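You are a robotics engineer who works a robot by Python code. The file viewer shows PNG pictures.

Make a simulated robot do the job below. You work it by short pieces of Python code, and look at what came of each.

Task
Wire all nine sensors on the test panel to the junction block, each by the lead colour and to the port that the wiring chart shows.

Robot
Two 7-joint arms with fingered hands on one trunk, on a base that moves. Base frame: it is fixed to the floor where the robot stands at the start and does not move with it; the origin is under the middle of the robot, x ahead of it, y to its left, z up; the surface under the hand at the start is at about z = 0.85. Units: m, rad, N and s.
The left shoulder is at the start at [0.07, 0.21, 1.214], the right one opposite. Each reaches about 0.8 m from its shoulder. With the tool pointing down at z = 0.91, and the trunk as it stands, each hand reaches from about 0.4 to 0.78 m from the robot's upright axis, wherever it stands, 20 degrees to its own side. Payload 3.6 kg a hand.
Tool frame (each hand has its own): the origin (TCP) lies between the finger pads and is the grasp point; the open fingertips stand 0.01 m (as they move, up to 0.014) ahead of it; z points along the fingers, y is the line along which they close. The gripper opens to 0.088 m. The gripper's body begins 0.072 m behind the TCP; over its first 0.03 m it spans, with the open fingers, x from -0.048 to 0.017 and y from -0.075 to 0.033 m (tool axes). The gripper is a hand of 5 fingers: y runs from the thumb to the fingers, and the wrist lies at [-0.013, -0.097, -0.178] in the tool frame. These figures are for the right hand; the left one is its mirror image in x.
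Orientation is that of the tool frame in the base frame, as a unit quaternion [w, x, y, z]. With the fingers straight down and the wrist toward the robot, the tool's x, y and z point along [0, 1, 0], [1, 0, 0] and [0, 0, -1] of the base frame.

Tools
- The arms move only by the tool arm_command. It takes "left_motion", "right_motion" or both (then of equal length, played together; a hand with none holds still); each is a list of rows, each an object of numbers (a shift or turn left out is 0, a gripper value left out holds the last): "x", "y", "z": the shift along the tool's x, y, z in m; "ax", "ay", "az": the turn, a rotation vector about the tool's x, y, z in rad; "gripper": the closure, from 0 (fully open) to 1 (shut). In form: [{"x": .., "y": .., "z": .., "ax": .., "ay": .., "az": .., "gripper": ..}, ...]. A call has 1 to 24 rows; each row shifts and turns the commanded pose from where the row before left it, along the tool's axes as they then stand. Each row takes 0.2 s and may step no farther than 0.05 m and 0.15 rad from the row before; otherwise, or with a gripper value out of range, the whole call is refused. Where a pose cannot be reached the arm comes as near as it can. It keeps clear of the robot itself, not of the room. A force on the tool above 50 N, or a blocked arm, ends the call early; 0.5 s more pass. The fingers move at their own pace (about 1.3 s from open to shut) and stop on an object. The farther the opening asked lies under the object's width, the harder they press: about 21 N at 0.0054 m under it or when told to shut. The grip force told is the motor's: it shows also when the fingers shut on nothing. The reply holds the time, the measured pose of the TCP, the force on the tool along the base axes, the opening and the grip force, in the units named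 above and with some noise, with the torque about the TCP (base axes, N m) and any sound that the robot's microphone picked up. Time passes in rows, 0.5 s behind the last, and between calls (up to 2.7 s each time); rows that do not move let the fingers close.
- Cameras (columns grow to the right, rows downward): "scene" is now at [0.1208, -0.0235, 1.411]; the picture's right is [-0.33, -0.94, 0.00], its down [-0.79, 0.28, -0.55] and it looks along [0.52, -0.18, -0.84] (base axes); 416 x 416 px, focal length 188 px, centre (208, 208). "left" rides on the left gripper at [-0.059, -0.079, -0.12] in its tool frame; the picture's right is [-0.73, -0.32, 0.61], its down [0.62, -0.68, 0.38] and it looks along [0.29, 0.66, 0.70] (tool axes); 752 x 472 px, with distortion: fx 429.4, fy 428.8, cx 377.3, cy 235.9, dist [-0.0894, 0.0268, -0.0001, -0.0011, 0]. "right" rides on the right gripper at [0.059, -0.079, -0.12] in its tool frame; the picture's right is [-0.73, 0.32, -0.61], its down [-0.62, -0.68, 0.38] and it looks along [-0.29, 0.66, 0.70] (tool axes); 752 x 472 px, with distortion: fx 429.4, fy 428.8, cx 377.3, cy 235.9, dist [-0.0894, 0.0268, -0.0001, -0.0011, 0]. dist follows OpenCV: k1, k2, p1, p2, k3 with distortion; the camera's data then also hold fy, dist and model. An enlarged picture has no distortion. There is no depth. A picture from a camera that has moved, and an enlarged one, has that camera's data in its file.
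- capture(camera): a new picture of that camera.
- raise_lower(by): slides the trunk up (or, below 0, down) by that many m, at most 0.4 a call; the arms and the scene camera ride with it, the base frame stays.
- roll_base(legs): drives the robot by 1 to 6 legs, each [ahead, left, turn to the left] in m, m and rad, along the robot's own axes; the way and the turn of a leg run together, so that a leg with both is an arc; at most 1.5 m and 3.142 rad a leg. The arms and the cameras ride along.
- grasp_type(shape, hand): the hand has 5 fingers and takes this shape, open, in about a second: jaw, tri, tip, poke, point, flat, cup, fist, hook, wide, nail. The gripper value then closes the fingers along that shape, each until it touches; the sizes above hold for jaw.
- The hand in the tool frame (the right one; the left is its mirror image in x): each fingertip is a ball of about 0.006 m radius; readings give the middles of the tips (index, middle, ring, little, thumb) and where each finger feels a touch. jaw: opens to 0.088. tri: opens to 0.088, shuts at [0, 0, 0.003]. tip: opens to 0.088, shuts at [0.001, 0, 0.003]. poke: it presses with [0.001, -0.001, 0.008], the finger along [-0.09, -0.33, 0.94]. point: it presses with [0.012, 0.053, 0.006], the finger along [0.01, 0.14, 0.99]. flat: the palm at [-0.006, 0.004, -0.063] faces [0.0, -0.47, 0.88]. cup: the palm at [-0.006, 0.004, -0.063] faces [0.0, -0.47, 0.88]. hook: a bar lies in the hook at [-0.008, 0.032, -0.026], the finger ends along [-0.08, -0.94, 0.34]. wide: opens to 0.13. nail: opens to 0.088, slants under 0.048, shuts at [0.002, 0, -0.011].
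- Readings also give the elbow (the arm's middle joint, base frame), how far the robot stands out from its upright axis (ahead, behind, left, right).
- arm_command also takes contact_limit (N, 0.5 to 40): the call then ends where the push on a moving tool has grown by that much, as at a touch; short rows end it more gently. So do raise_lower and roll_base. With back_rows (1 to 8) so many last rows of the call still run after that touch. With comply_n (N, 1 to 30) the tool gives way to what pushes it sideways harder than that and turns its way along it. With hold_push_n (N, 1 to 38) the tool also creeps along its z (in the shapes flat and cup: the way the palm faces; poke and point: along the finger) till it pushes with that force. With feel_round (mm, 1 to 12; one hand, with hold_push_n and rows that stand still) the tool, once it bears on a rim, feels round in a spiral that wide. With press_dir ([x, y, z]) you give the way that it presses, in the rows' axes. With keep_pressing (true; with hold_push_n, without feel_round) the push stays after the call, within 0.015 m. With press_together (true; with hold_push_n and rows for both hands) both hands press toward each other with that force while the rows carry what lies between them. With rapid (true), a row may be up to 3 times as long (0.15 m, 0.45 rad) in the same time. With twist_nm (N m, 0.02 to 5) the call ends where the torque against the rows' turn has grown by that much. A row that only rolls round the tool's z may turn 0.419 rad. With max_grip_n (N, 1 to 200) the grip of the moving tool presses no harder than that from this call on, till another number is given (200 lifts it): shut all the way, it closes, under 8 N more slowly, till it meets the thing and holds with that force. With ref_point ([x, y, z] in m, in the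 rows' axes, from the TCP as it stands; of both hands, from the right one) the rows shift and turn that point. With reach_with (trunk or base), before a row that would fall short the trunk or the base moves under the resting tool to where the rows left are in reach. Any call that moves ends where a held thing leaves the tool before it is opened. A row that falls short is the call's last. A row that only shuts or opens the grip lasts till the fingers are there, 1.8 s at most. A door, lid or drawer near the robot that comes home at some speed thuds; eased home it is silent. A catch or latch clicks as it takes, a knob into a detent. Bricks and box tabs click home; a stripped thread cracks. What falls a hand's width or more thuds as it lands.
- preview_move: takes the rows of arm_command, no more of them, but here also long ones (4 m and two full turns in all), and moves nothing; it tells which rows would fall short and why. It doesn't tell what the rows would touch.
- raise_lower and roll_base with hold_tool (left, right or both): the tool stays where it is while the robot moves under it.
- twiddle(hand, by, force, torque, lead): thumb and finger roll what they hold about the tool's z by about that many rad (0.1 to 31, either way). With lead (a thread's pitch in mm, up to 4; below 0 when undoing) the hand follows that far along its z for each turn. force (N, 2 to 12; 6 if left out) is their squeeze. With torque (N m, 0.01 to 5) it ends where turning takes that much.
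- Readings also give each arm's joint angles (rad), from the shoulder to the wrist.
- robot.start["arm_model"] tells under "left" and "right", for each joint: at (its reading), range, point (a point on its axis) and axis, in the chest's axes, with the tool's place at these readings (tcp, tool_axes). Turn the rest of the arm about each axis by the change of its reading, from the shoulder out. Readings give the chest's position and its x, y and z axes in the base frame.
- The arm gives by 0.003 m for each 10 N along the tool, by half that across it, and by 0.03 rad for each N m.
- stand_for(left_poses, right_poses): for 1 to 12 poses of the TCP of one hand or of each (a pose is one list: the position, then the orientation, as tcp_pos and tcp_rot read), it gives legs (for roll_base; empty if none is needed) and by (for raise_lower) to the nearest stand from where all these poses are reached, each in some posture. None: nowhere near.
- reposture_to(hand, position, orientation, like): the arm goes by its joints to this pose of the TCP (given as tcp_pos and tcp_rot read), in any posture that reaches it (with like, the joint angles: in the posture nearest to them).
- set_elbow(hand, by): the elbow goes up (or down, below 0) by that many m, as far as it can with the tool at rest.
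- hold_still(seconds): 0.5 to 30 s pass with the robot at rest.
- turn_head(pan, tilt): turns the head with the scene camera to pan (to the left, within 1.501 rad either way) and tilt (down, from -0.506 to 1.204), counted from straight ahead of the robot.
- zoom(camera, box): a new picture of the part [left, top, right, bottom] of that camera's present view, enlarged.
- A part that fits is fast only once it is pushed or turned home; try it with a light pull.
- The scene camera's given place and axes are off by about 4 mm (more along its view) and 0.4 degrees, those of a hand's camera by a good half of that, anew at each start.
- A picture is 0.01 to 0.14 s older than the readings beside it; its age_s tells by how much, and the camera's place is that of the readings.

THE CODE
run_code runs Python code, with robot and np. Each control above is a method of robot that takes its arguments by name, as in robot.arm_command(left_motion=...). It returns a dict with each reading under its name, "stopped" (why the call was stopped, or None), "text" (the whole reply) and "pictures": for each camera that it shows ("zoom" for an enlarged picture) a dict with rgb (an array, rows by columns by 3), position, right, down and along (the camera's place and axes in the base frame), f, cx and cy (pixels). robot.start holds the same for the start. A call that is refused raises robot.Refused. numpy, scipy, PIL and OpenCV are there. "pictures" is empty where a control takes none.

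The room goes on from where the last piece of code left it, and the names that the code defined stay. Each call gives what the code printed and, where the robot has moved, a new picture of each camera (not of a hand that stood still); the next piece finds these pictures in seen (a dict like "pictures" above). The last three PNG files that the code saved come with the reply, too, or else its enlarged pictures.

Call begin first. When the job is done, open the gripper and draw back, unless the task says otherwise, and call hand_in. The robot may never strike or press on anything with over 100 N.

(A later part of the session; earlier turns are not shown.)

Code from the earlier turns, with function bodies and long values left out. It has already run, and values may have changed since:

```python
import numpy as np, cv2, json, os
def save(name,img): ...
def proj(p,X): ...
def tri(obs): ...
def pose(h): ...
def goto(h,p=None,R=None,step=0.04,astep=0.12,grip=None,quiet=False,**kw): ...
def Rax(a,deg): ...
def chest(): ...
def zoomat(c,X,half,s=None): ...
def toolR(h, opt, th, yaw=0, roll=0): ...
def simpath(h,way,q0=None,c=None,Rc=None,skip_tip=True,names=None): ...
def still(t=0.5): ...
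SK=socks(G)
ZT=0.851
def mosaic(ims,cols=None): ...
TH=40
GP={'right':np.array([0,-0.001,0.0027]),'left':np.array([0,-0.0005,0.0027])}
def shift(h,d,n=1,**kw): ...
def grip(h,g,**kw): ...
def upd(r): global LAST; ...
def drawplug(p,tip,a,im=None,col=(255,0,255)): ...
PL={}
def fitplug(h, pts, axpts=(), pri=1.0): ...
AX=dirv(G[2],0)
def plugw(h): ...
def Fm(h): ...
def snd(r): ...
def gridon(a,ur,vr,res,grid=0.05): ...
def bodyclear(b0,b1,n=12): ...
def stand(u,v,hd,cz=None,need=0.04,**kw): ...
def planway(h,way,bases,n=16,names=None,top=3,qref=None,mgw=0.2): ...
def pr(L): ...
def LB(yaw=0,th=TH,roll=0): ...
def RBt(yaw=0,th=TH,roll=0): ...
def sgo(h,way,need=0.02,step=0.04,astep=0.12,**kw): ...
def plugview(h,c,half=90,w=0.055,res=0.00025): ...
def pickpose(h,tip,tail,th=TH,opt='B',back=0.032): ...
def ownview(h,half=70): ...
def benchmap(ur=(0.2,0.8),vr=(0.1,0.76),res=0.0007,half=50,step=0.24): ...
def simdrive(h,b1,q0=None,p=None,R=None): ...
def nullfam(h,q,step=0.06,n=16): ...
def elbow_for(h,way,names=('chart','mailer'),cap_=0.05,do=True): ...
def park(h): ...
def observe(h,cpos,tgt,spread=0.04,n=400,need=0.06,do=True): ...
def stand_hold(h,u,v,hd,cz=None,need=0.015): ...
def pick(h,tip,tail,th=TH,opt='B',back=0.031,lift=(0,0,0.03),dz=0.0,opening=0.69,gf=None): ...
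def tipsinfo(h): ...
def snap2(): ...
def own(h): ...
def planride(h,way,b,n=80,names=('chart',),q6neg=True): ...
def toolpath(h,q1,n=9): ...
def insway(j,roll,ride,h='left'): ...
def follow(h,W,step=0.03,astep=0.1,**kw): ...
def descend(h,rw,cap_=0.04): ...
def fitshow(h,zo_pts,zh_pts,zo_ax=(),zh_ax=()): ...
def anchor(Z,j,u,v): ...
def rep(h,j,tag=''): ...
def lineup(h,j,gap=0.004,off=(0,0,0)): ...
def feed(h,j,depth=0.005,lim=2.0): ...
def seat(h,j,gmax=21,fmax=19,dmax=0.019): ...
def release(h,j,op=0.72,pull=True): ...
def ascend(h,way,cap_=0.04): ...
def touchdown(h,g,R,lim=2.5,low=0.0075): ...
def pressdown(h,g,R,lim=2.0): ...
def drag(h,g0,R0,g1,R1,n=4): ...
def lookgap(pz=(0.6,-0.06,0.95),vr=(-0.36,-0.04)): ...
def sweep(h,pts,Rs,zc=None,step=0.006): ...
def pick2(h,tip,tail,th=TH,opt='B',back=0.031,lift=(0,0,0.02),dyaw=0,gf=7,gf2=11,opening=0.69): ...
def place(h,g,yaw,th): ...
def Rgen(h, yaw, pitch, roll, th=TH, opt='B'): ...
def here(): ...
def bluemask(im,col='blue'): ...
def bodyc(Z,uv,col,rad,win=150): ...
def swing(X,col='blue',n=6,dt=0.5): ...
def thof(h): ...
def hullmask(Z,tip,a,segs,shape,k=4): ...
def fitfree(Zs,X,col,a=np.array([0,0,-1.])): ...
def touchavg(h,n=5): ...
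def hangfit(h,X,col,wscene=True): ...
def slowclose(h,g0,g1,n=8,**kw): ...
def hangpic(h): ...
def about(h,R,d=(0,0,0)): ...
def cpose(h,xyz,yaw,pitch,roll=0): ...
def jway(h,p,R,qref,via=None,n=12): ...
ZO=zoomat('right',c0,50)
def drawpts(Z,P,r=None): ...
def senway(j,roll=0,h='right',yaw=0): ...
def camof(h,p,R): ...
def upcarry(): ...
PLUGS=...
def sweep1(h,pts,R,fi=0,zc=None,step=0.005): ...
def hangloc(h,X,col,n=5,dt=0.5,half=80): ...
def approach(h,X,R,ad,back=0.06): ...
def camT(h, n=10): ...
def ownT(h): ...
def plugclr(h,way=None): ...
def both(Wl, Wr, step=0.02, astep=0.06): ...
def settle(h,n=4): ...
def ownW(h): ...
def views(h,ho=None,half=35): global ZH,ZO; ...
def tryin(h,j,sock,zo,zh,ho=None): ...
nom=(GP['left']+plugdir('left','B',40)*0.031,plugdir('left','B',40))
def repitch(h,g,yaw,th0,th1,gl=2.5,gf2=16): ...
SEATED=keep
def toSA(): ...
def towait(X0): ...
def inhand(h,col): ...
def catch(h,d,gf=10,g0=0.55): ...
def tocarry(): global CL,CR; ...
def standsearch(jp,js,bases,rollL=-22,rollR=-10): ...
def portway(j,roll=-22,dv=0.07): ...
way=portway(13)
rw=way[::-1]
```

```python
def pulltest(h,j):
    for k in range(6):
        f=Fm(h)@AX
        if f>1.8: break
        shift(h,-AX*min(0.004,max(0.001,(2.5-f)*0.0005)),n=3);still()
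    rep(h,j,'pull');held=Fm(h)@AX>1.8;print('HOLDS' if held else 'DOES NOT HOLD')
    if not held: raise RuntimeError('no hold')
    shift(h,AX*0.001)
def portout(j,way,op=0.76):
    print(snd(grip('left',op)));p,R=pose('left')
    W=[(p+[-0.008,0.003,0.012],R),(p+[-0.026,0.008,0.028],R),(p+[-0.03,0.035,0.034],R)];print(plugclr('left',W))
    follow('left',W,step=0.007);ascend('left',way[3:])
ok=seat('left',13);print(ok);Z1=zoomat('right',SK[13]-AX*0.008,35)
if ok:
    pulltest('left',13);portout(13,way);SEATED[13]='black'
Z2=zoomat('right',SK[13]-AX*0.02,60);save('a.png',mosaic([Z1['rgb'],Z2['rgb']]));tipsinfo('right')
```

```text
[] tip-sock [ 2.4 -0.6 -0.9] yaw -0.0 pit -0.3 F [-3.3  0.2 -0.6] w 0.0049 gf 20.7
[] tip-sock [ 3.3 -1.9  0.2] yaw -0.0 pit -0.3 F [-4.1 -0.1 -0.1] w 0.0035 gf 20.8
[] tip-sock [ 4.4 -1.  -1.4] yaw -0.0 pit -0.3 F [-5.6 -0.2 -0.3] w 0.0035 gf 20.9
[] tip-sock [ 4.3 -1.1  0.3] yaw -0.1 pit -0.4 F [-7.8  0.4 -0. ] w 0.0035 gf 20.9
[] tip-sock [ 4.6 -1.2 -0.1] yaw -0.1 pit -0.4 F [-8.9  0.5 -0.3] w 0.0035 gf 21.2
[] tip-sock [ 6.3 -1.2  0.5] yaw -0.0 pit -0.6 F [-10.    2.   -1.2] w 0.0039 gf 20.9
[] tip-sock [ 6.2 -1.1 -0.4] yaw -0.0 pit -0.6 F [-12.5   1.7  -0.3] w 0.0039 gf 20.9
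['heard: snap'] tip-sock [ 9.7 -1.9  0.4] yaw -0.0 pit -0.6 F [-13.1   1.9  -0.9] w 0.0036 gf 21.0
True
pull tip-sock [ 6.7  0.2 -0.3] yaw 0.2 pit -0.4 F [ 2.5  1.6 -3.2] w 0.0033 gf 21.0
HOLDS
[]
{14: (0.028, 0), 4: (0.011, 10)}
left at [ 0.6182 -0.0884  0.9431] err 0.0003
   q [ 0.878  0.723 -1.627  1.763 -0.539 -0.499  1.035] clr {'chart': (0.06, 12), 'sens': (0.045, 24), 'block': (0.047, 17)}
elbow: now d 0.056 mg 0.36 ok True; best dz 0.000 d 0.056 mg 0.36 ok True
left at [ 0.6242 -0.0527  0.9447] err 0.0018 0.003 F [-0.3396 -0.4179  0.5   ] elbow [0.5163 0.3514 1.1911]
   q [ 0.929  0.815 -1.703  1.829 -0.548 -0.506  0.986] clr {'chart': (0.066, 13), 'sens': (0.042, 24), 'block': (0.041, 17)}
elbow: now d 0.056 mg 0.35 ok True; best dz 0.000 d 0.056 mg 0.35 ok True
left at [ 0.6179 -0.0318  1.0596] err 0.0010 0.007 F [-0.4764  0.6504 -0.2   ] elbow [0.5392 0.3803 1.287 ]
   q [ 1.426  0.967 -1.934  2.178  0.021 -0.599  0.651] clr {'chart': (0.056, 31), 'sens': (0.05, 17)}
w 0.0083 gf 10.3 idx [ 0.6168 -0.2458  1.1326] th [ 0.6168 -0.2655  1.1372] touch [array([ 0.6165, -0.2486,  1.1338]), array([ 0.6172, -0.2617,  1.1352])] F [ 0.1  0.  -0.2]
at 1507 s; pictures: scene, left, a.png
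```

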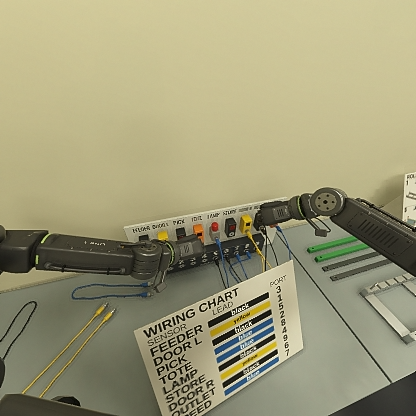

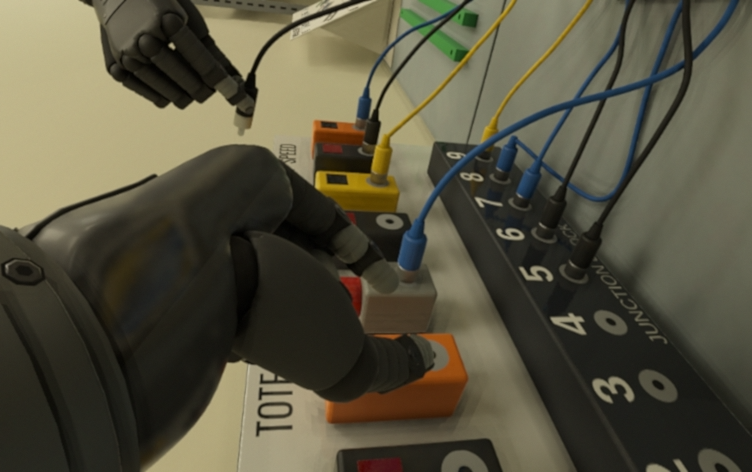

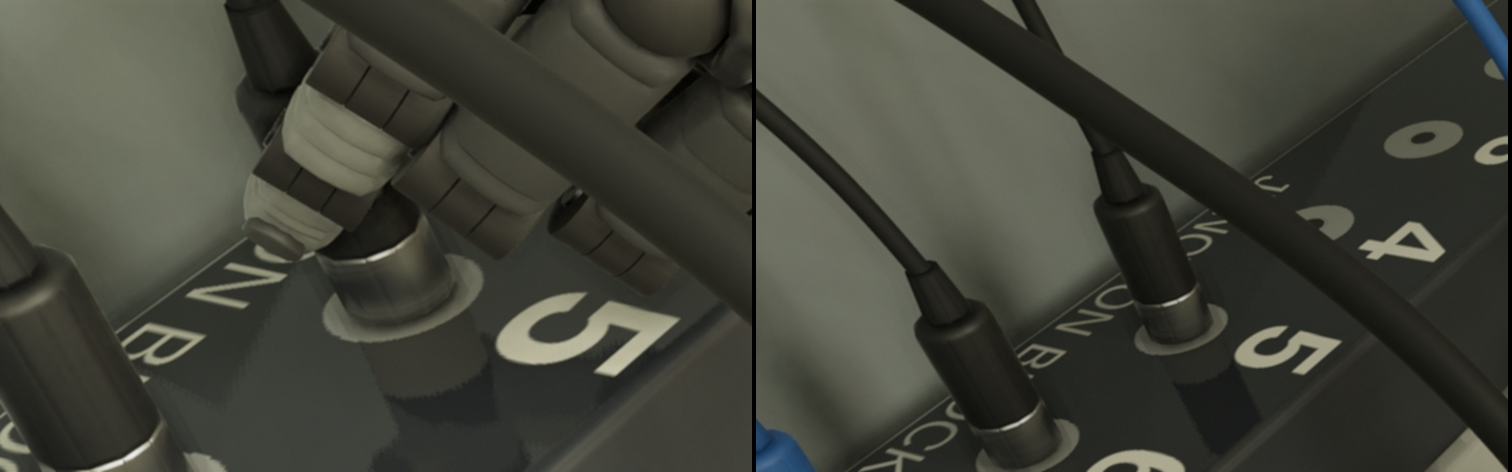

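```python
for p,R in [((0.615,0.17,1.12),LB(0,40,0)),((0.63,0.17,1.06),LB(0,40,-10)),((0.64,0.17,1.06),LB(-10,35,-10)),((0.64,0.18,1.04),LB(0,30,-15)),((0.65,0.2,1.06),LB(-15,30,-10)),((0.63,0.16,1.08),LB(0,30,-5))]:
    C=camof('left',np.array(p),R);s=simpath('left',[(np.array(p),R)],skip_tip=False);print(p,'cam',C['position'],proj(C,SK[2]),s['err'],s['mg'],s['cl'])
def senway(j,roll=0,h='right',yaw=0):
    s=SK[j];R=toolR(h,'B',TH,0,roll)
    return [(s-[0.021,0,-0.002],R),(s-[0.045,0,-0.002],R),(s+[-0.05,0,0.05],R),(s+[-0.055,0,0.11],toolR(h,'B',TH,yaw,roll))]
for roll in(-10,0,8):
    wayR=senway(2,roll);print(roll,simpath('right',wayR[::-1]),plugclr('right',wayR))
```

```text
(0.615, 0.17, 1.12) cam [0.4927 0.249  1.174 ] [414.5671 170.0283] 0.0002 0.05 {'chart': 0.053, 'sens': 0.053}
(0.63, 0.17, 1.06) cam [0.5077 0.2572 1.0995] [385.0947 162.2712] 0.0002 0.21 {'chart': 0.056, 'sens': 0.042}
(0.64, 0.17, 1.06) cam [0.5401 0.278  1.1098] [373.9443 196.3958] 0.0005 0.03 {'chart': 0.059, 'sens': 0.032}
(0.64, 0.18, 1.04) cam [0.5289 0.2756 1.0914] [368.0964 156.4661] 0.0039 0.14 {'chart': 0.058, 'sens': 0.03}
(0.65, 0.2, 1.06) cam [0.5662 0.3164 1.1196] [355.9777 194.2509] 0.001 0.03 {'panel': 0.051, 'sens': 0.028}
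(0.63, 0.16, 1.08) cam [0.5189 0.2452 1.1473] [379.8961 180.694 ] 0.0002 0.2 {'chart': 0.056, 'sens': 0.04}
-10 {'err': np.float64(0.0), 'mg': 0.49, 'cl': {'chart': 0.025, 'panel': 0.053, 'sens': 0.011}, 'q': array([ 1.2012,  0.1543, -1.5463,  1.4482,  1.0885, -0.7159, -0.935 ]), 'mincl': 0.011} {}
0 {'err': np.float64(0.0001), 'mg': 0.58, 'cl': {'chart': 0.009, 'panel': 0.053, 'sens': 0.012}, 'q': array([ 1.1452,  0.2072, -1.5002,  1.4396,  1.2492, -0.5876, -1.0613]), 'mincl': 0.009} {}
8 {'err': np.float64(0.0001), 'mg': 0.58, 'cl': {'chart': -0.005, 'panel': 0.053, 'sens': 0.012}, 'q': array([ 1.0874,  0.2373, -1.4506,  1.4181,  1.4372, -0.5092, -1.2319]), 'mincl': -0.005} {}
at 1507 s; pictures: none, as the robot has not moved
```

```python
PLO=(np.array([0.63,0.175,1.07]),LB(0,40,-8))
elbow_for('left',[PLO]);sgo('left',[PLO],step=0.03)
wayR=senway(2,-16);rw=wayR[::-1]
d,ok=elbow_for('right',rw,cap_=0.04);assert ok and d>0.018
sgo('right',[(np.array([0.62,-0.12,1.15]),toolR('right','B',40,0,-12)),rw[0]],step=0.012,astep=0.05);tipsinfo('right')
sgo('right',rw[1:3],need=0.015,step=0.012,astep=0.05);tipsinfo('right')
views('right',half=32)
```

```text
elbow: now d 0.053 mg 0.19 ok True; best dz 0.000 d 0.053 mg 0.19 ok True
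left at [0.6284 0.1743 1.0709] err 0.0019 0.005 F [ 0.8647 -0.3198 -1.3   ] elbow [0.393  0.5262 1.3205]
   q [ 1.44   1.655 -1.986  2.316  0.274 -0.257  0.182] clr {'sens': (0.045, 16)}
elbow: now d 0.031 mg 0.42 ok True; best dz 0.000 d 0.031 mg 0.42 ok True
right at [ 0.6185 -0.1196  1.1494] err 0.0016 0.006 F [ 0.6413 -0.3297 -0.4   ] elbow [ 0.2823 -0.3694  1.2823]
right at [0.6228 0.0002 1.133 ] err 0.0017 0.004 F [ 0.1846 -0.1261  0.2   ] elbow [ 0.3467 -0.2962  1.2853]
   q [ 1.388  0.206 -1.48   1.723  1.091 -0.995 -0.749] clr {'sens': (0.067, 16)}
w 0.0082 gf 9.7 idx [0.6226 0.0073 1.1258] th [ 0.6229 -0.0125  1.1335] touch [array([0.6224, 0.0043, 1.1271]), array([ 0.6239, -0.0083,  1.1317])] F [ 0.1  0.  -0.2]
right at [0.6257 0.002  1.0721] err 0.0024 0.002 F [-0.5828  0.019  -0.5   ] elbow [ 0.3444 -0.2879  1.2492]
right at [0.6312 0.0007 1.03  ] err 0.0040 0.004 F [ 0.3586  1.0007 -0.6   ] elbow [ 0.3444 -0.2819  1.2253]
   q [ 1.21   0.173 -1.581  1.573  0.937 -0.827 -0.801] clr {'chart': (0.03, 31), 'sens': (0.036, 24)}
w 0.0082 gf 9.7 idx [0.6311 0.0078 1.0228] th [ 0.6314 -0.0121  1.0305] touch [array([0.6305, 0.0055, 1.0236]), array([ 0.6325, -0.0084,  1.0292])] F [ 0.1  0.  -0.2]
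pred ZO tip [374.2922 241.8648] collar [387.906  175.2966] ZH exit [1147.1543   87.4477] base [1176.2407  178.2551]
at 1520 s; pictures: scene, right, left, a.png
```

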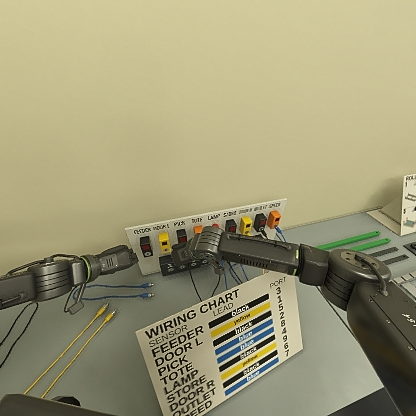

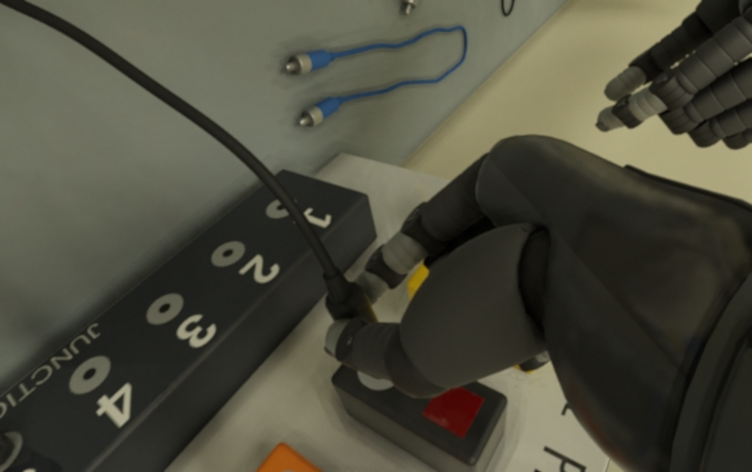

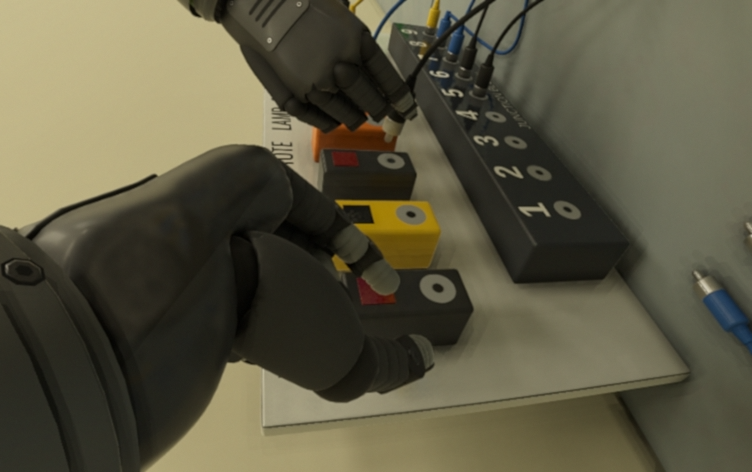

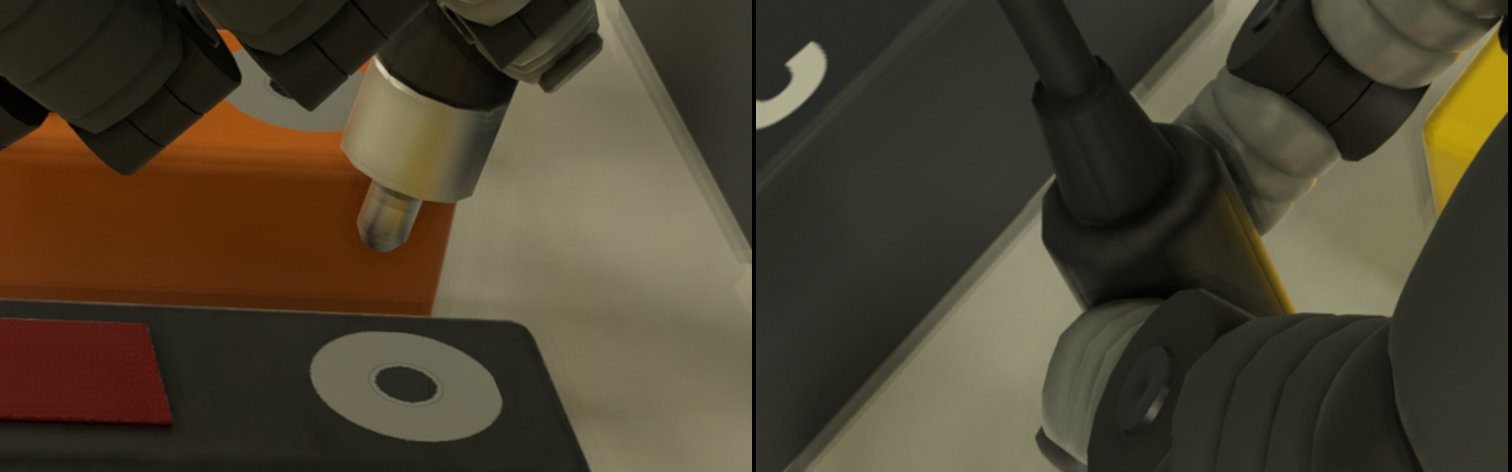

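```python
tryin('right',2,(406,385),[(383,229,0.0025),(408,168,0.010),(441,85,0.0195)],[(1073,84,0.051),(1129,197,0.041)])
```

```text
anchor px [13.0925  2.5339] mm [1.3779 0.2667]
tip [ 0.6647 -0.0047  1.0279] yaw -2.3 pitch 4.9 grip behind tip 0.0335 off [-0.0001  0.0012  0.0018] cost 6.4 tool (array([-0.0232, -0.0045,  0.0244]), array([-0.8074, -0.0638,  0.5866]))
theta_eff 36.0, side -3.7
lined tip-sock [-4.2 -0.2  0.3] yaw -0.4 pit -0.0 F [-0.4  0.1  0.1] w 0.0082 gf 9.8
fed tip-sock [2.2 0.4 0.5] yaw -0.4 pit -0.0 F [-0.2 -0.   0. ] w 0.0082 gf 9.6
at 1525 s; pictures: scene, right, a.png, b.png
```

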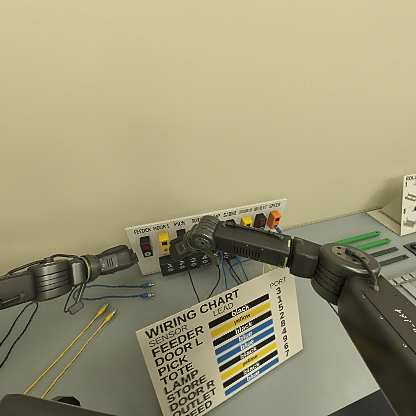

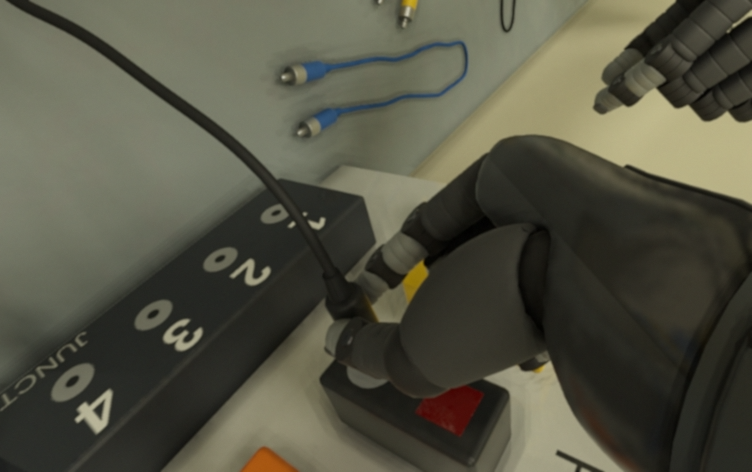

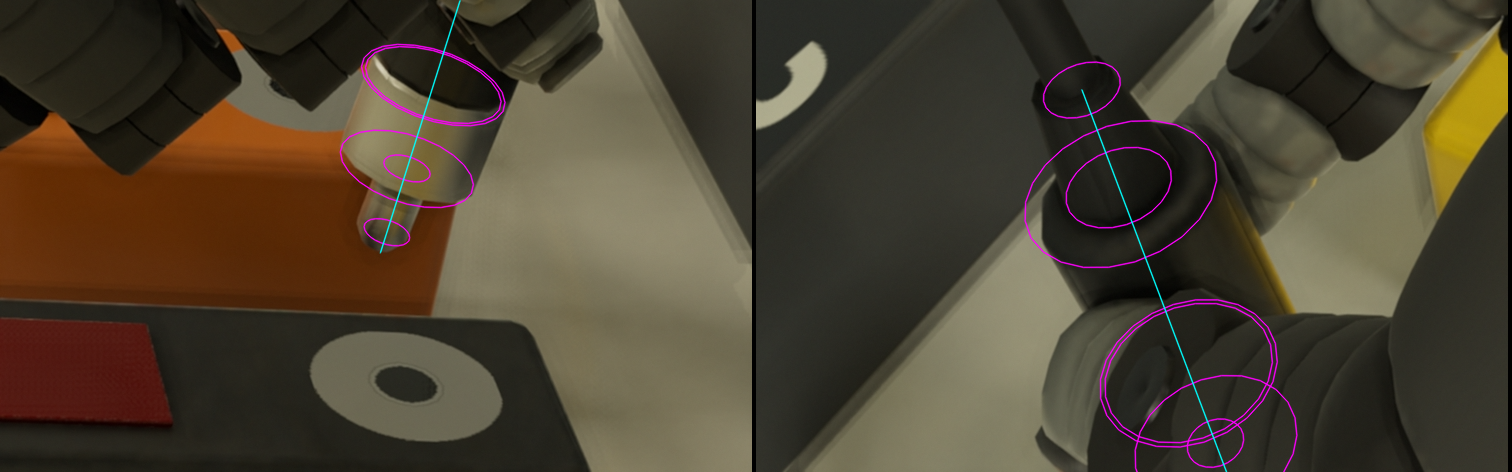

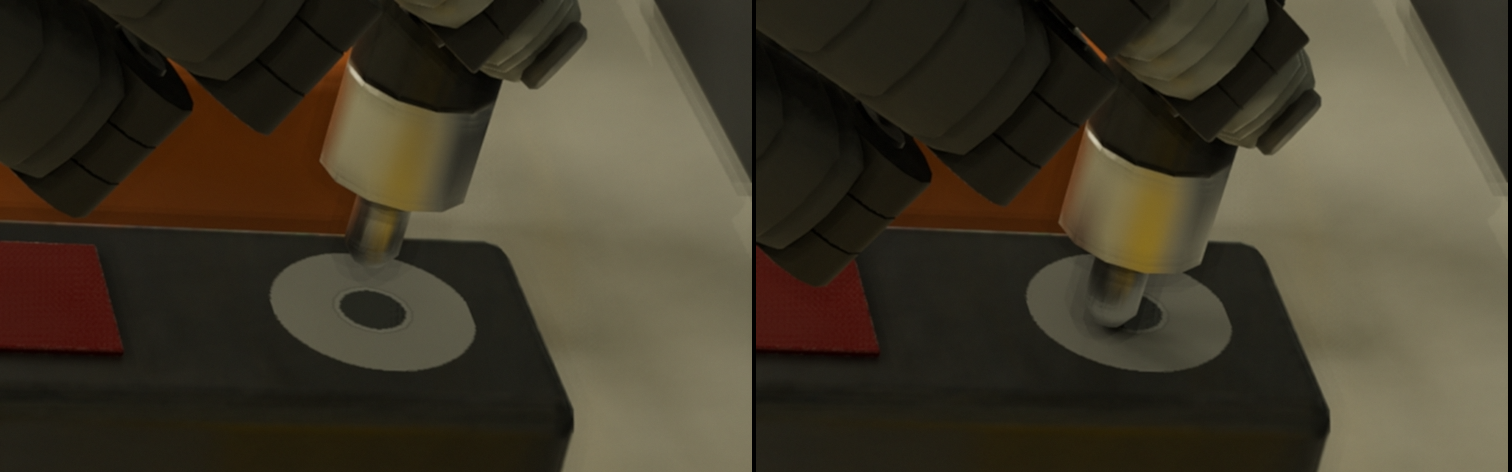

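```python
shift('right',-AX*0.004,n=3);views('right',half=30);ZO1=ZO
P2=(np.array([0.60,0.15,1.16]),LB(5,32,10));print(proj(camof('left',*P2),SK[2]),simpath('left',[P2]))
P3=(np.array([0.635,0.17,0.985]),LB(0,40,-25));print(proj(camof('left',*P3),SK[2]),camof('left',*P3)['position'],simpath('left',[P3]))
sgo('left',[P3],step=0.03);settle('right');ZO2=zoomat('left',plugw('right')[0],30);ZH=ownW('right')
save('a.png',mosaic([ZO1['rgb'],ZO2['rgb']]));save('b.png',ZH['rgb'])
```

```text
pred ZO tip [374.0324 242.2176] collar [388.6293 174.7021] ZH exit [1081.3145   89.1712] base [1118.08    186.3198]
[408.1163 180.6972] {'err': np.float64(0.0014), 'mg': 0.03, 'cl': {}, 'q': array([ 1.586 ,  1.4688, -1.5952,  2.4833,  1.0825, -1.0534, -0.1417]), 'mincl': 0.073}
[344.5131 150.7557] [0.5127 0.2644 1.0006] {'err': np.float64(0.0002), 'mg': 0.03, 'cl': {'sens': 0.05}, 'q': array([ 1.5407,  1.3621, -2.5339,  1.9792, -1.5958, -0.6199,  2.1357]), 'mincl': 0.05}
left at [0.6345 0.172  0.9847] err 0.0021 0.005 F [-0.272   0.0775 -1.3   ] elbow [0.4534 0.4868 1.3036]
   q [ 1.447  1.395 -2.428  1.983 -1.628 -0.593  2.143] clr {'sens': (0.041, 16)}
at 1532 s; pictures: scene, left, a.png, b.png
```

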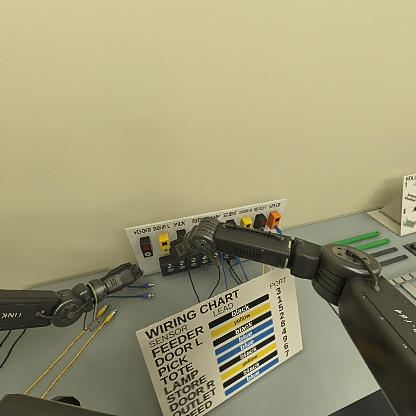

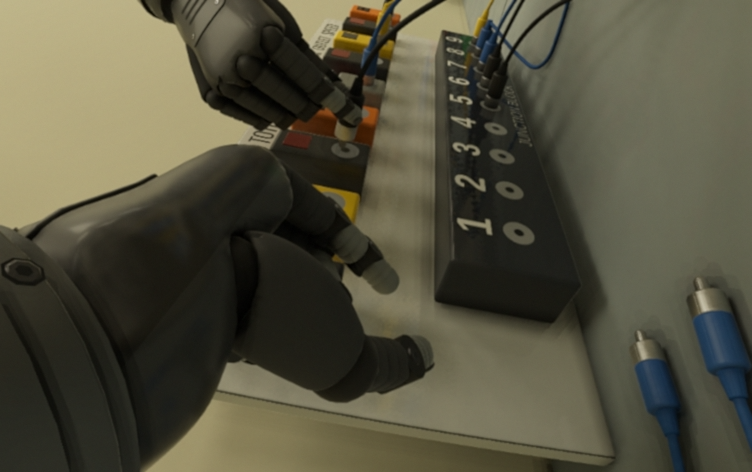

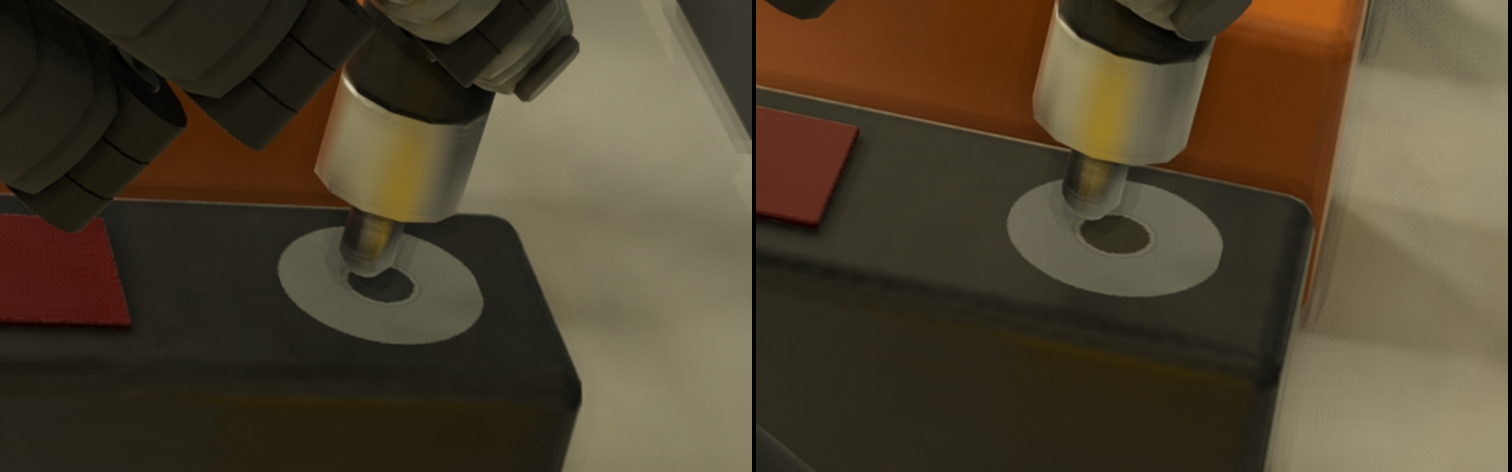

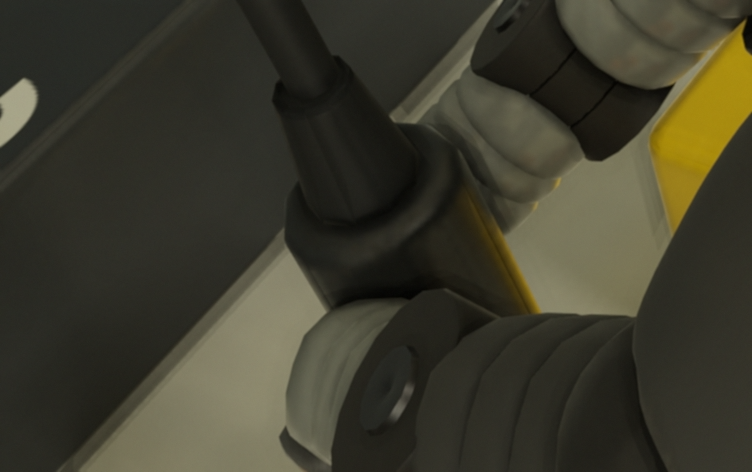

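```python
anchor(ZO1,2,381,285);anchor(ZO2,2,359,235)
for a_,b_,s in[((367,253),(336,196),0.0025),((391,186),(355,130),0.010)]:
    X=tri([(ZO1,*a_),(ZO2,*b_)]);print(s,(X[0]-SK[2])*1000,X[1:])
rep('right',2)
```

```text
anchor px [13.9332  3.5821] mm [1.3693 0.352 ]
anchor px [-0.2291  7.6716] mm [-0.0217  0.7272]
0.0025 [-4.2964  1.2022  2.4622] ([0.0, 0.0],)
0.01 [-11.5938   1.288    1.5138] ([0.0002, 0.0002],)
 tip-sock [ 0.2  1.  -1.8] yaw -0.4 pit -0.1 F [0.1 0.2 0. ] w 0.0082 gf 10.2
at 1532 s; pictures: none, as the robot has not moved
```

```python
pts=[(ZO1,367,253,0.0025),(ZO1,391,186,0.010),(ZO1,417,97,0.0195),(ZO2,336,196,0.0025),(ZO2,355,130,0.010),(ZO2,375,40,0.0195),(ZH,314,84,0.051),(ZH,372,198,0.041)]
tip,a_=fitplug('right',pts);thof('right')
save('a.png',mosaic([drawplug(ZO1,tip,a_),drawplug(ZO2,tip,a_)]))
lineup('right',2,gap=0.003);Z1=zoomat('left',SK[2]-AX*0.008,30)
feed('right',2,depth=0.004,lim=2.5);Z2=zoomat('left',SK[2]-AX*0.008,30);save('b.png',mosaic([Z1['rgb'],Z2['rgb']]))
```

```text
tip [0.6756 0.0015 1.0264] yaw 0.0 pitch 4.0 grip behind tip 0.0324 off [ 0.      0.0018 -0.    ] cost 4.8 tool (array([-0.0244, -0.006 ,  0.0205]), array([-0.8457, -0.0761,  0.5282]))
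theta_eff 32.0, side -4.4
lined tip-sock [-2.9  0.6  0.1] yaw 0.1 pit -0.2 F [ 0.  -0.3 -0.3] w 0.0078 gf 10.4
STOPPED: stopped in row 9 (right hand): the force on the tool changed by as much as was asked; the commanded pose now lies on the row's line, as far along as the tool got
fed tip-sock [ 1.4 -1.8  0.5] yaw -0.0 pit -0.2 F [-1.4  0.2 -0.3] w 0.0077 gf 10.4
at 1539 s; pictures: scene, right, a.png, b.png
```

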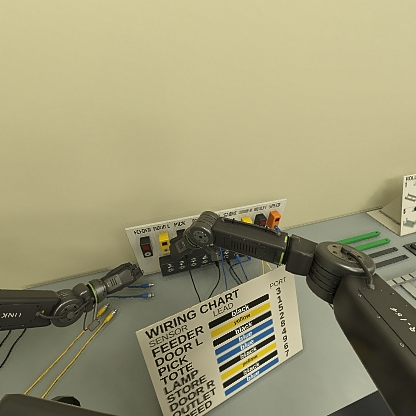

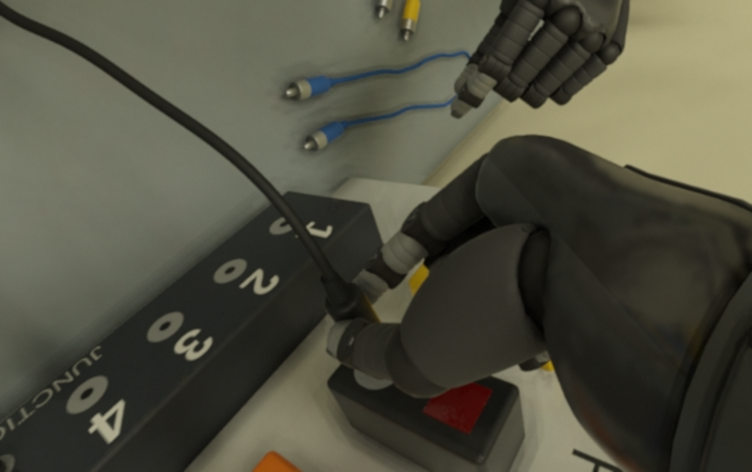

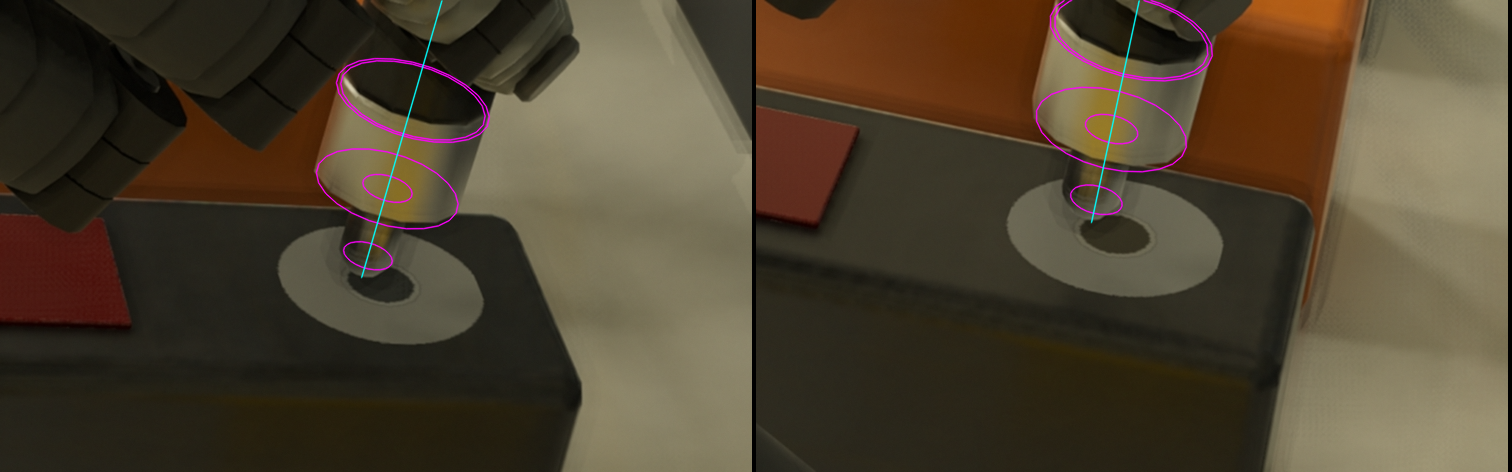

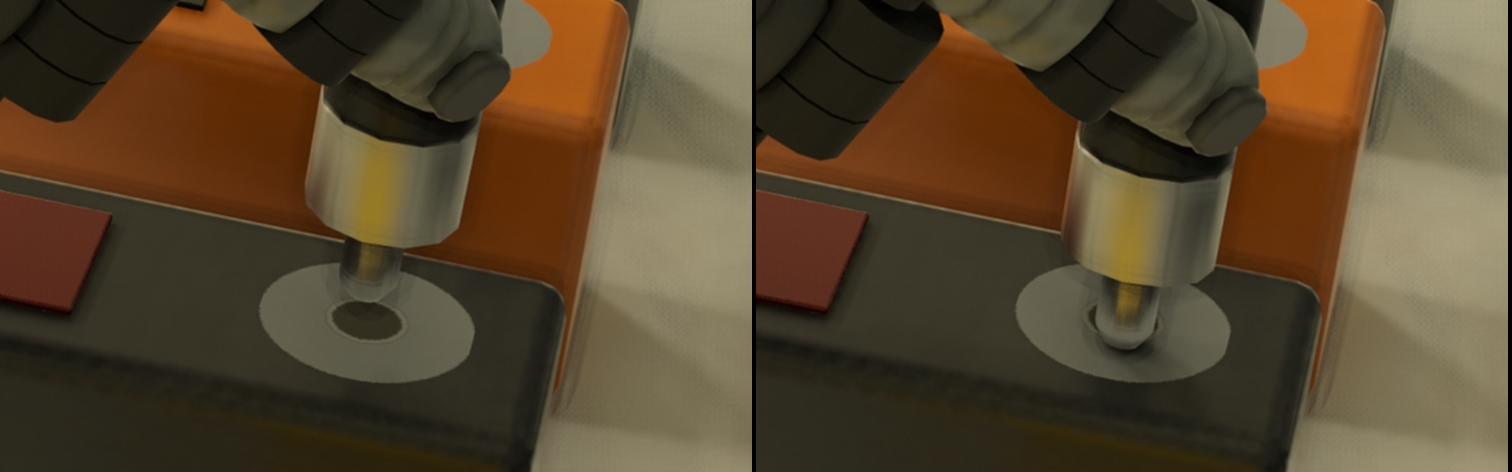

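```python
def nudge(h,j,d,back=0.0025):
    # d: where the pin really is, from the hole (bench axes); corrects the plug model and feeds again
    shift(h,-AX*back,n=3);shift(h,-np.array(d),n=4);settle(h)
    p,R=pose(h);PL[h]=(R.T@(SK[j]-AX*0.002-p),PL[h][1])
    o='left' if h=='right' else 'right';Z1=zoomat(o,SK[j]-AX*0.008,30)
    feed(h,j,depth=0.004,lim=2.5);Z2=zoomat(o,SK[j]-AX*0.008,30);save('b.png',mosaic([Z1['rgb'],Z2['rgb']]))
nudge('right',2,(0,0.0037,0))
```

```text
STOPPED: stopped in row 8 (right hand): the force on the tool changed by as much as was asked; the commanded pose now lies on the row's line, as far along as the tool got
fed tip-sock [ 1.3 -0.9  1.3] yaw -0.0 pit -0.4 F [-1.2  0.3  0. ] w 0.0082 gf 9.5
at 1546 s; pictures: scene, right, b.png
```

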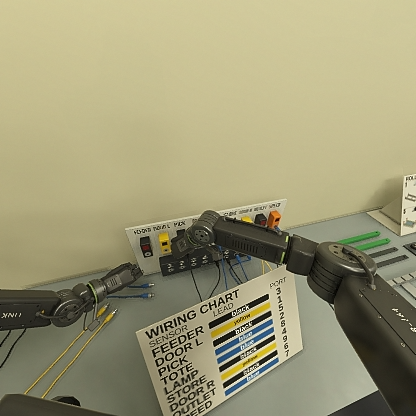

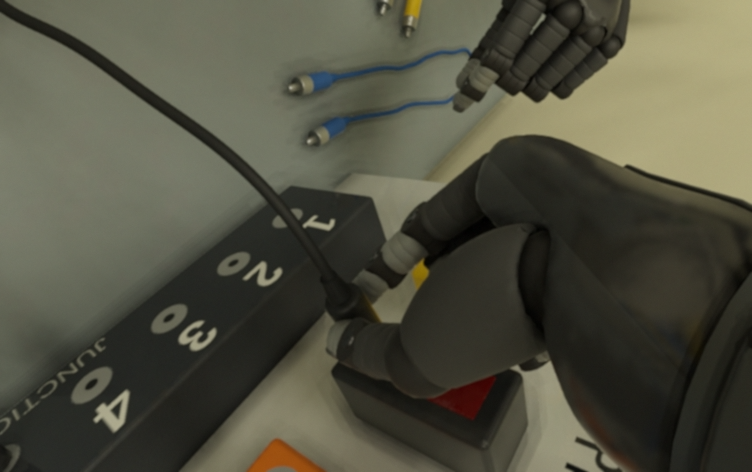

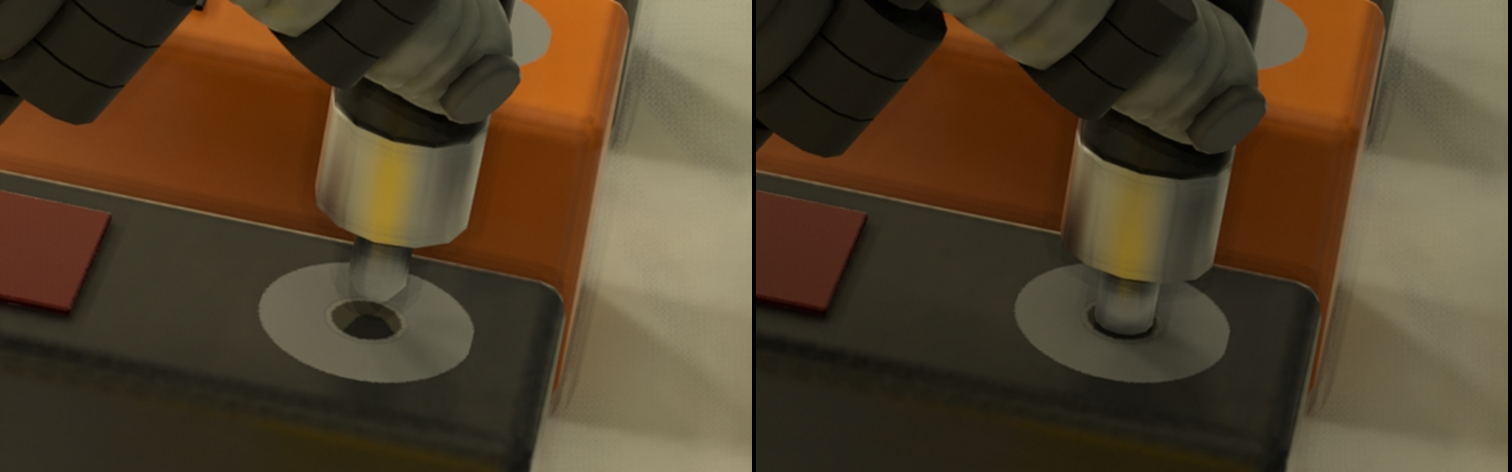

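```python
settle('right');p,R=pose('right');t,a_=plugw('right');Rz=Rax('z',-3.5)
goto('right',t+Rz@(p-t),Rz@R,step=0.002,astep=0.02);PL['right']=(PL['right'][0],pose('right')[1].T@AX);still();rep('right',2)
ok=seat('right',2);print(ok);Z1=zoomat('left',SK[2]-AX*0.008,35)
if ok:
    release('right',2);SEATED[2]='black'
    sgo('right',[(SK[2]+[-0.055,-0.01,0.12],toolR('right','B',40,0,-16))],step=0.02,need=0.012)
Z2=zoomat('left',SK[2]-AX*0.015,50);save('a.png',mosaic([Z1['rgb'],Z2['rgb']]))
```

```text
right at [0.6476 0.0017 1.0296] err 0.0015 0.009 F [ 0.2811  0.7287 -0.6   ] elbow [ 0.3567 -0.253   1.2362]
 tip-sock [ 0.4 -1.4  2.6] yaw -0.3 pit -0.1 F [ 0.7  1.2 -0.5] w 0.0078 gf 9.7
[] tip-sock [2.1 1.3 2.1] yaw -0.2 pit -0.1 F [-3.7  2.1 -1.2] w 0.006 gf 21.3
[] tip-sock [2.6 1.2 2.1] yaw -0.2 pit -0.1 F [-5.   2.3 -1.3] w 0.0064 gf 20.7
[] tip-sock [3.5 0.6 1.2] yaw -0.2 pit -0.1 F [-6.4  1.5 -1.3] w 0.0064 gf 21.0
[] tip-sock [3.6 2.6 0.2] yaw -0.2 pit -0.1 F [-8.1  0.4 -0.6] w 0.0064 gf 21.4
[] tip-sock [5.5 1.6 1. ] yaw -0.4 pit -0.1 F [-10.3   0.6  -0.6] w 0.0064 gf 20.9
[] tip-sock [ 5.   1.7 -0.2] yaw -0.4 pit -0.1 F [-11.    0.5  -0.2] w 0.0064 gf 20.7
['heard: snap'] tip-sock [7.  0.9 1.4] yaw -0.4 pit -0.1 F [-9.8 -0.4 -0.1] w 0.0062 gf 21.2
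True
pull tip-sock [4.5 0.3 0.6] yaw -0.4 pit 0.0 F [ 4.  -0.9 -0.6] w 0.0054 gf 20.7
HOLDS
[]
right at [ 0.621  -0.0103  1.1445] err 0.0015 0.004 F [ 0.0486 -0.0874  0.    ] elbow [ 0.3443 -0.3026  1.2843]
   q [ 1.388  0.23  -1.445  1.74   1.112 -1.021 -0.775] clr {}
at 1568 s; pictures: scene, right, a.png
```

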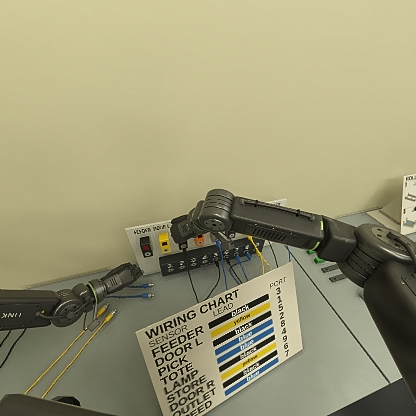

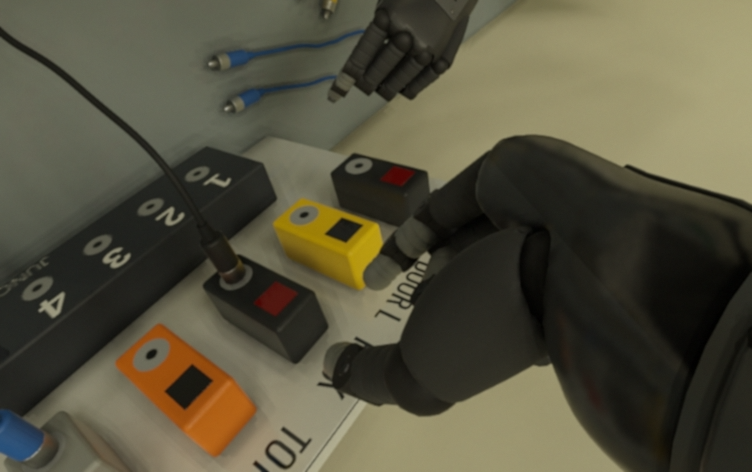

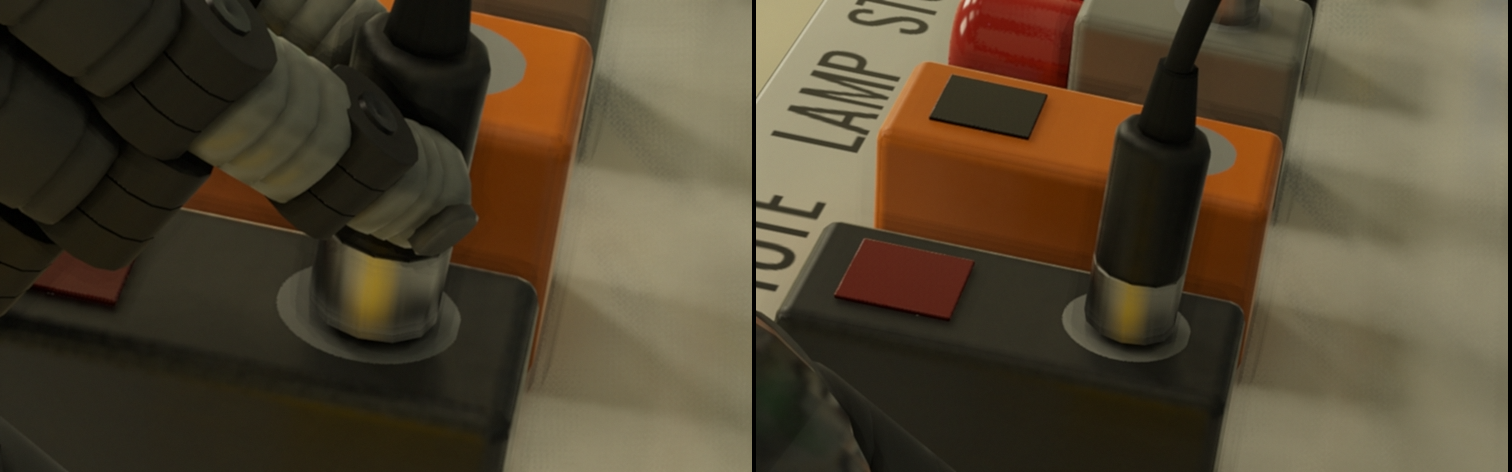

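```python
sgo('left',[(np.array([0.635,0.17,1.07]),LB(0,40,-10)),(np.array([0.66,0.10,1.2]),LB(-15,40,0))],step=0.03)
sgo('right',[(np.array([0.62,-0.15,1.25]),toolR('right','B',40,0,-8))],step=0.04)
toSA()
g,yaw=PLUGS['K4a'];R=LB(yaw,47);p=np.r_[g,ZT+0.0068]-R@GP['left']
bases=[(u,v,hd,cz) for u in(-0.12,-0.05) for v in(0.0,0.11) for hd in(0,12,28) for cz in(1.3,1.385)]
pr(planway('left',[(p,R),(p+[0.05,0,0.08],R),(np.array([0.36,0.6,1.1]),Rgen('left',65,30,0))],bases,n=16,names=['chart','mailer','mailer2','bench','side'],top=8,mgw=0.1,qref=np.array([1.0,1.2,-1.8,1.6,-0.2,-0.7,1.2])))
```

```text
left at [0.6339 0.1694 1.0702] err 0.0012 0.004 F [ 0.1072 -0.3981 -0.5   ] elbow [0.4036 0.5195 1.327 ]
left at [0.6617 0.0998 1.2002] err 0.0017 0.001 F [ 0.2135  0.2333 -0.9   ] elbow [0.4571 0.4862 1.3433]
   q [ 1.63   1.424 -1.616  2.227  1.447 -0.667 -0.777] clr {}
right at [ 0.6186 -0.1494  1.2509] err 0.0018 0.005 F [ 0.1945 -0.3495  0.5   ] elbow [ 0.2775 -0.3792  1.3182]
   q [ 1.45   0.564 -1.196  1.721  1.578 -1.08  -1.162] clr {}
left at [0.6088 0.0967 1.2608] err 0.0031 0.003 F [-0.0486  0.0874 -0.1   ] elbow [0.4438 0.4964 1.3516]
   q [ 1.742  1.473 -1.485  2.396  1.508 -0.845 -0.621] clr {}
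left q1 [ 1.4419  1.1387 -1.1693  2.0954  1.3617 -0.8538 -0.7557] sim {'err': np.float64(0.0001), 'mg': 0.14, 'cl': {}, 'q': array([ 1.7704,  1.1672, -1.5553,  2.0958,  1.4098, -0.7146, -0.7181]), 'mincl': 0.081} score 0.081 hands 0.19..0.24 zmin 1.31
right q1 [ 1.287   1.2538 -0.997   1.9377  2.0032 -0.9283 -1.5537] sim {'err': np.float64(0.0), 'mg': 0.34, 'cl': {}, 'q': array([ 1.2274,  1.2405, -0.9232,  1.9378,  1.9803, -0.9506, -1.5411]), 'mincl': 0.156} score 0.149 hands 0.26..0.45 zmin 1.30
right at [ 0.4995 -0.334   1.3325] err 0.0022
   q [ 1.213  1.239 -0.909  1.951  1.967 -0.949 -1.531] clr {}
left at [0.6847 0.0219 1.3304] err 0.0021
   q [ 1.745  1.178 -1.539  2.105  1.401 -0.719 -0.728] clr {}
base [-0.0525  0.1079 11.5102] chest [-0.0448  0.1108  1.3864]
stand [-0.0525  0.1079 11.5102] 1.3864 clear (0.082, 'wall')
(-0.12, 0.0, 12, 1.3) [ 1.02  1.12 -1.89  1.44 -0.08 -0.85  1.16] -> [ 1.45  1.34 -1.84  1.76 -0.13 -0.65  0.47] d 0.027 mg 0.53 jump 0.08
(-0.05, 0.0, 12, 1.3) [ 1.03  1.27 -2.01  1.62 -0.23 -0.91  1.3 ] -> [ 1.43  1.56 -1.86  1.96 -0.22 -0.66  0.5 ] d 0.027 mg 0.5 jump 0.08
(-0.12, 0.0, 0, 1.3) [ 0.87  1.37 -1.87  1.54 -0.16 -0.88  1.36] -> [ 1.19  1.68 -1.65  1.87 -0.23 -0.64  0.59] d 0.027 mg 0.54 jump 0.09
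(-0.05, 0.0, 12, 1.385) [ 0.59  1.06 -1.62  1.27 -0.39 -0.82  1.38] -> [ 0.93  1.43 -1.57  1.8  -0.55 -0.71  0.81] d 0.027 mg 0.55 jump 0.08
(-0.05, 0.0, 0, 1.385) [ 0.58  1.22 -1.88  1.34 -0.38 -0.92  1.72] -> [ 0.89  1.7  -1.73  1.88 -0.69 -0.81  1.1 ] d 0.027 mg 0.49 jump 0.08
(-0.12, 0.0, 28, 1.3) [ 0.82  0.74 -1.38  1.21 -0.08 -0.76  0.64] -> [ 1.21  0.89 -1.45  1.52  0.03 -0.6   0.11] d 0.027 mg 0.55 jump 0.07
(-0.12, 0.0, 12, 1.385) [ 0.41  0.86 -1.07  1.05 -0.37 -0.66  0.96] -> [ 0.67  1.21 -1.1   1.59 -0.38 -0.6   0.48] d 0.027 mg 0.64 jump 0.09
(-0.05, 0.0, 28, 1.3) [ 0.48  0.89 -1.01  1.46 -0.17 -0.78  0.52] -> [ 0.87  1.07 -1.08  1.78  0.04 -0.63 -0.06] d 0.027 mg 0.49 jump 0.08
at 1588 s; pictures: scene, right, left
```

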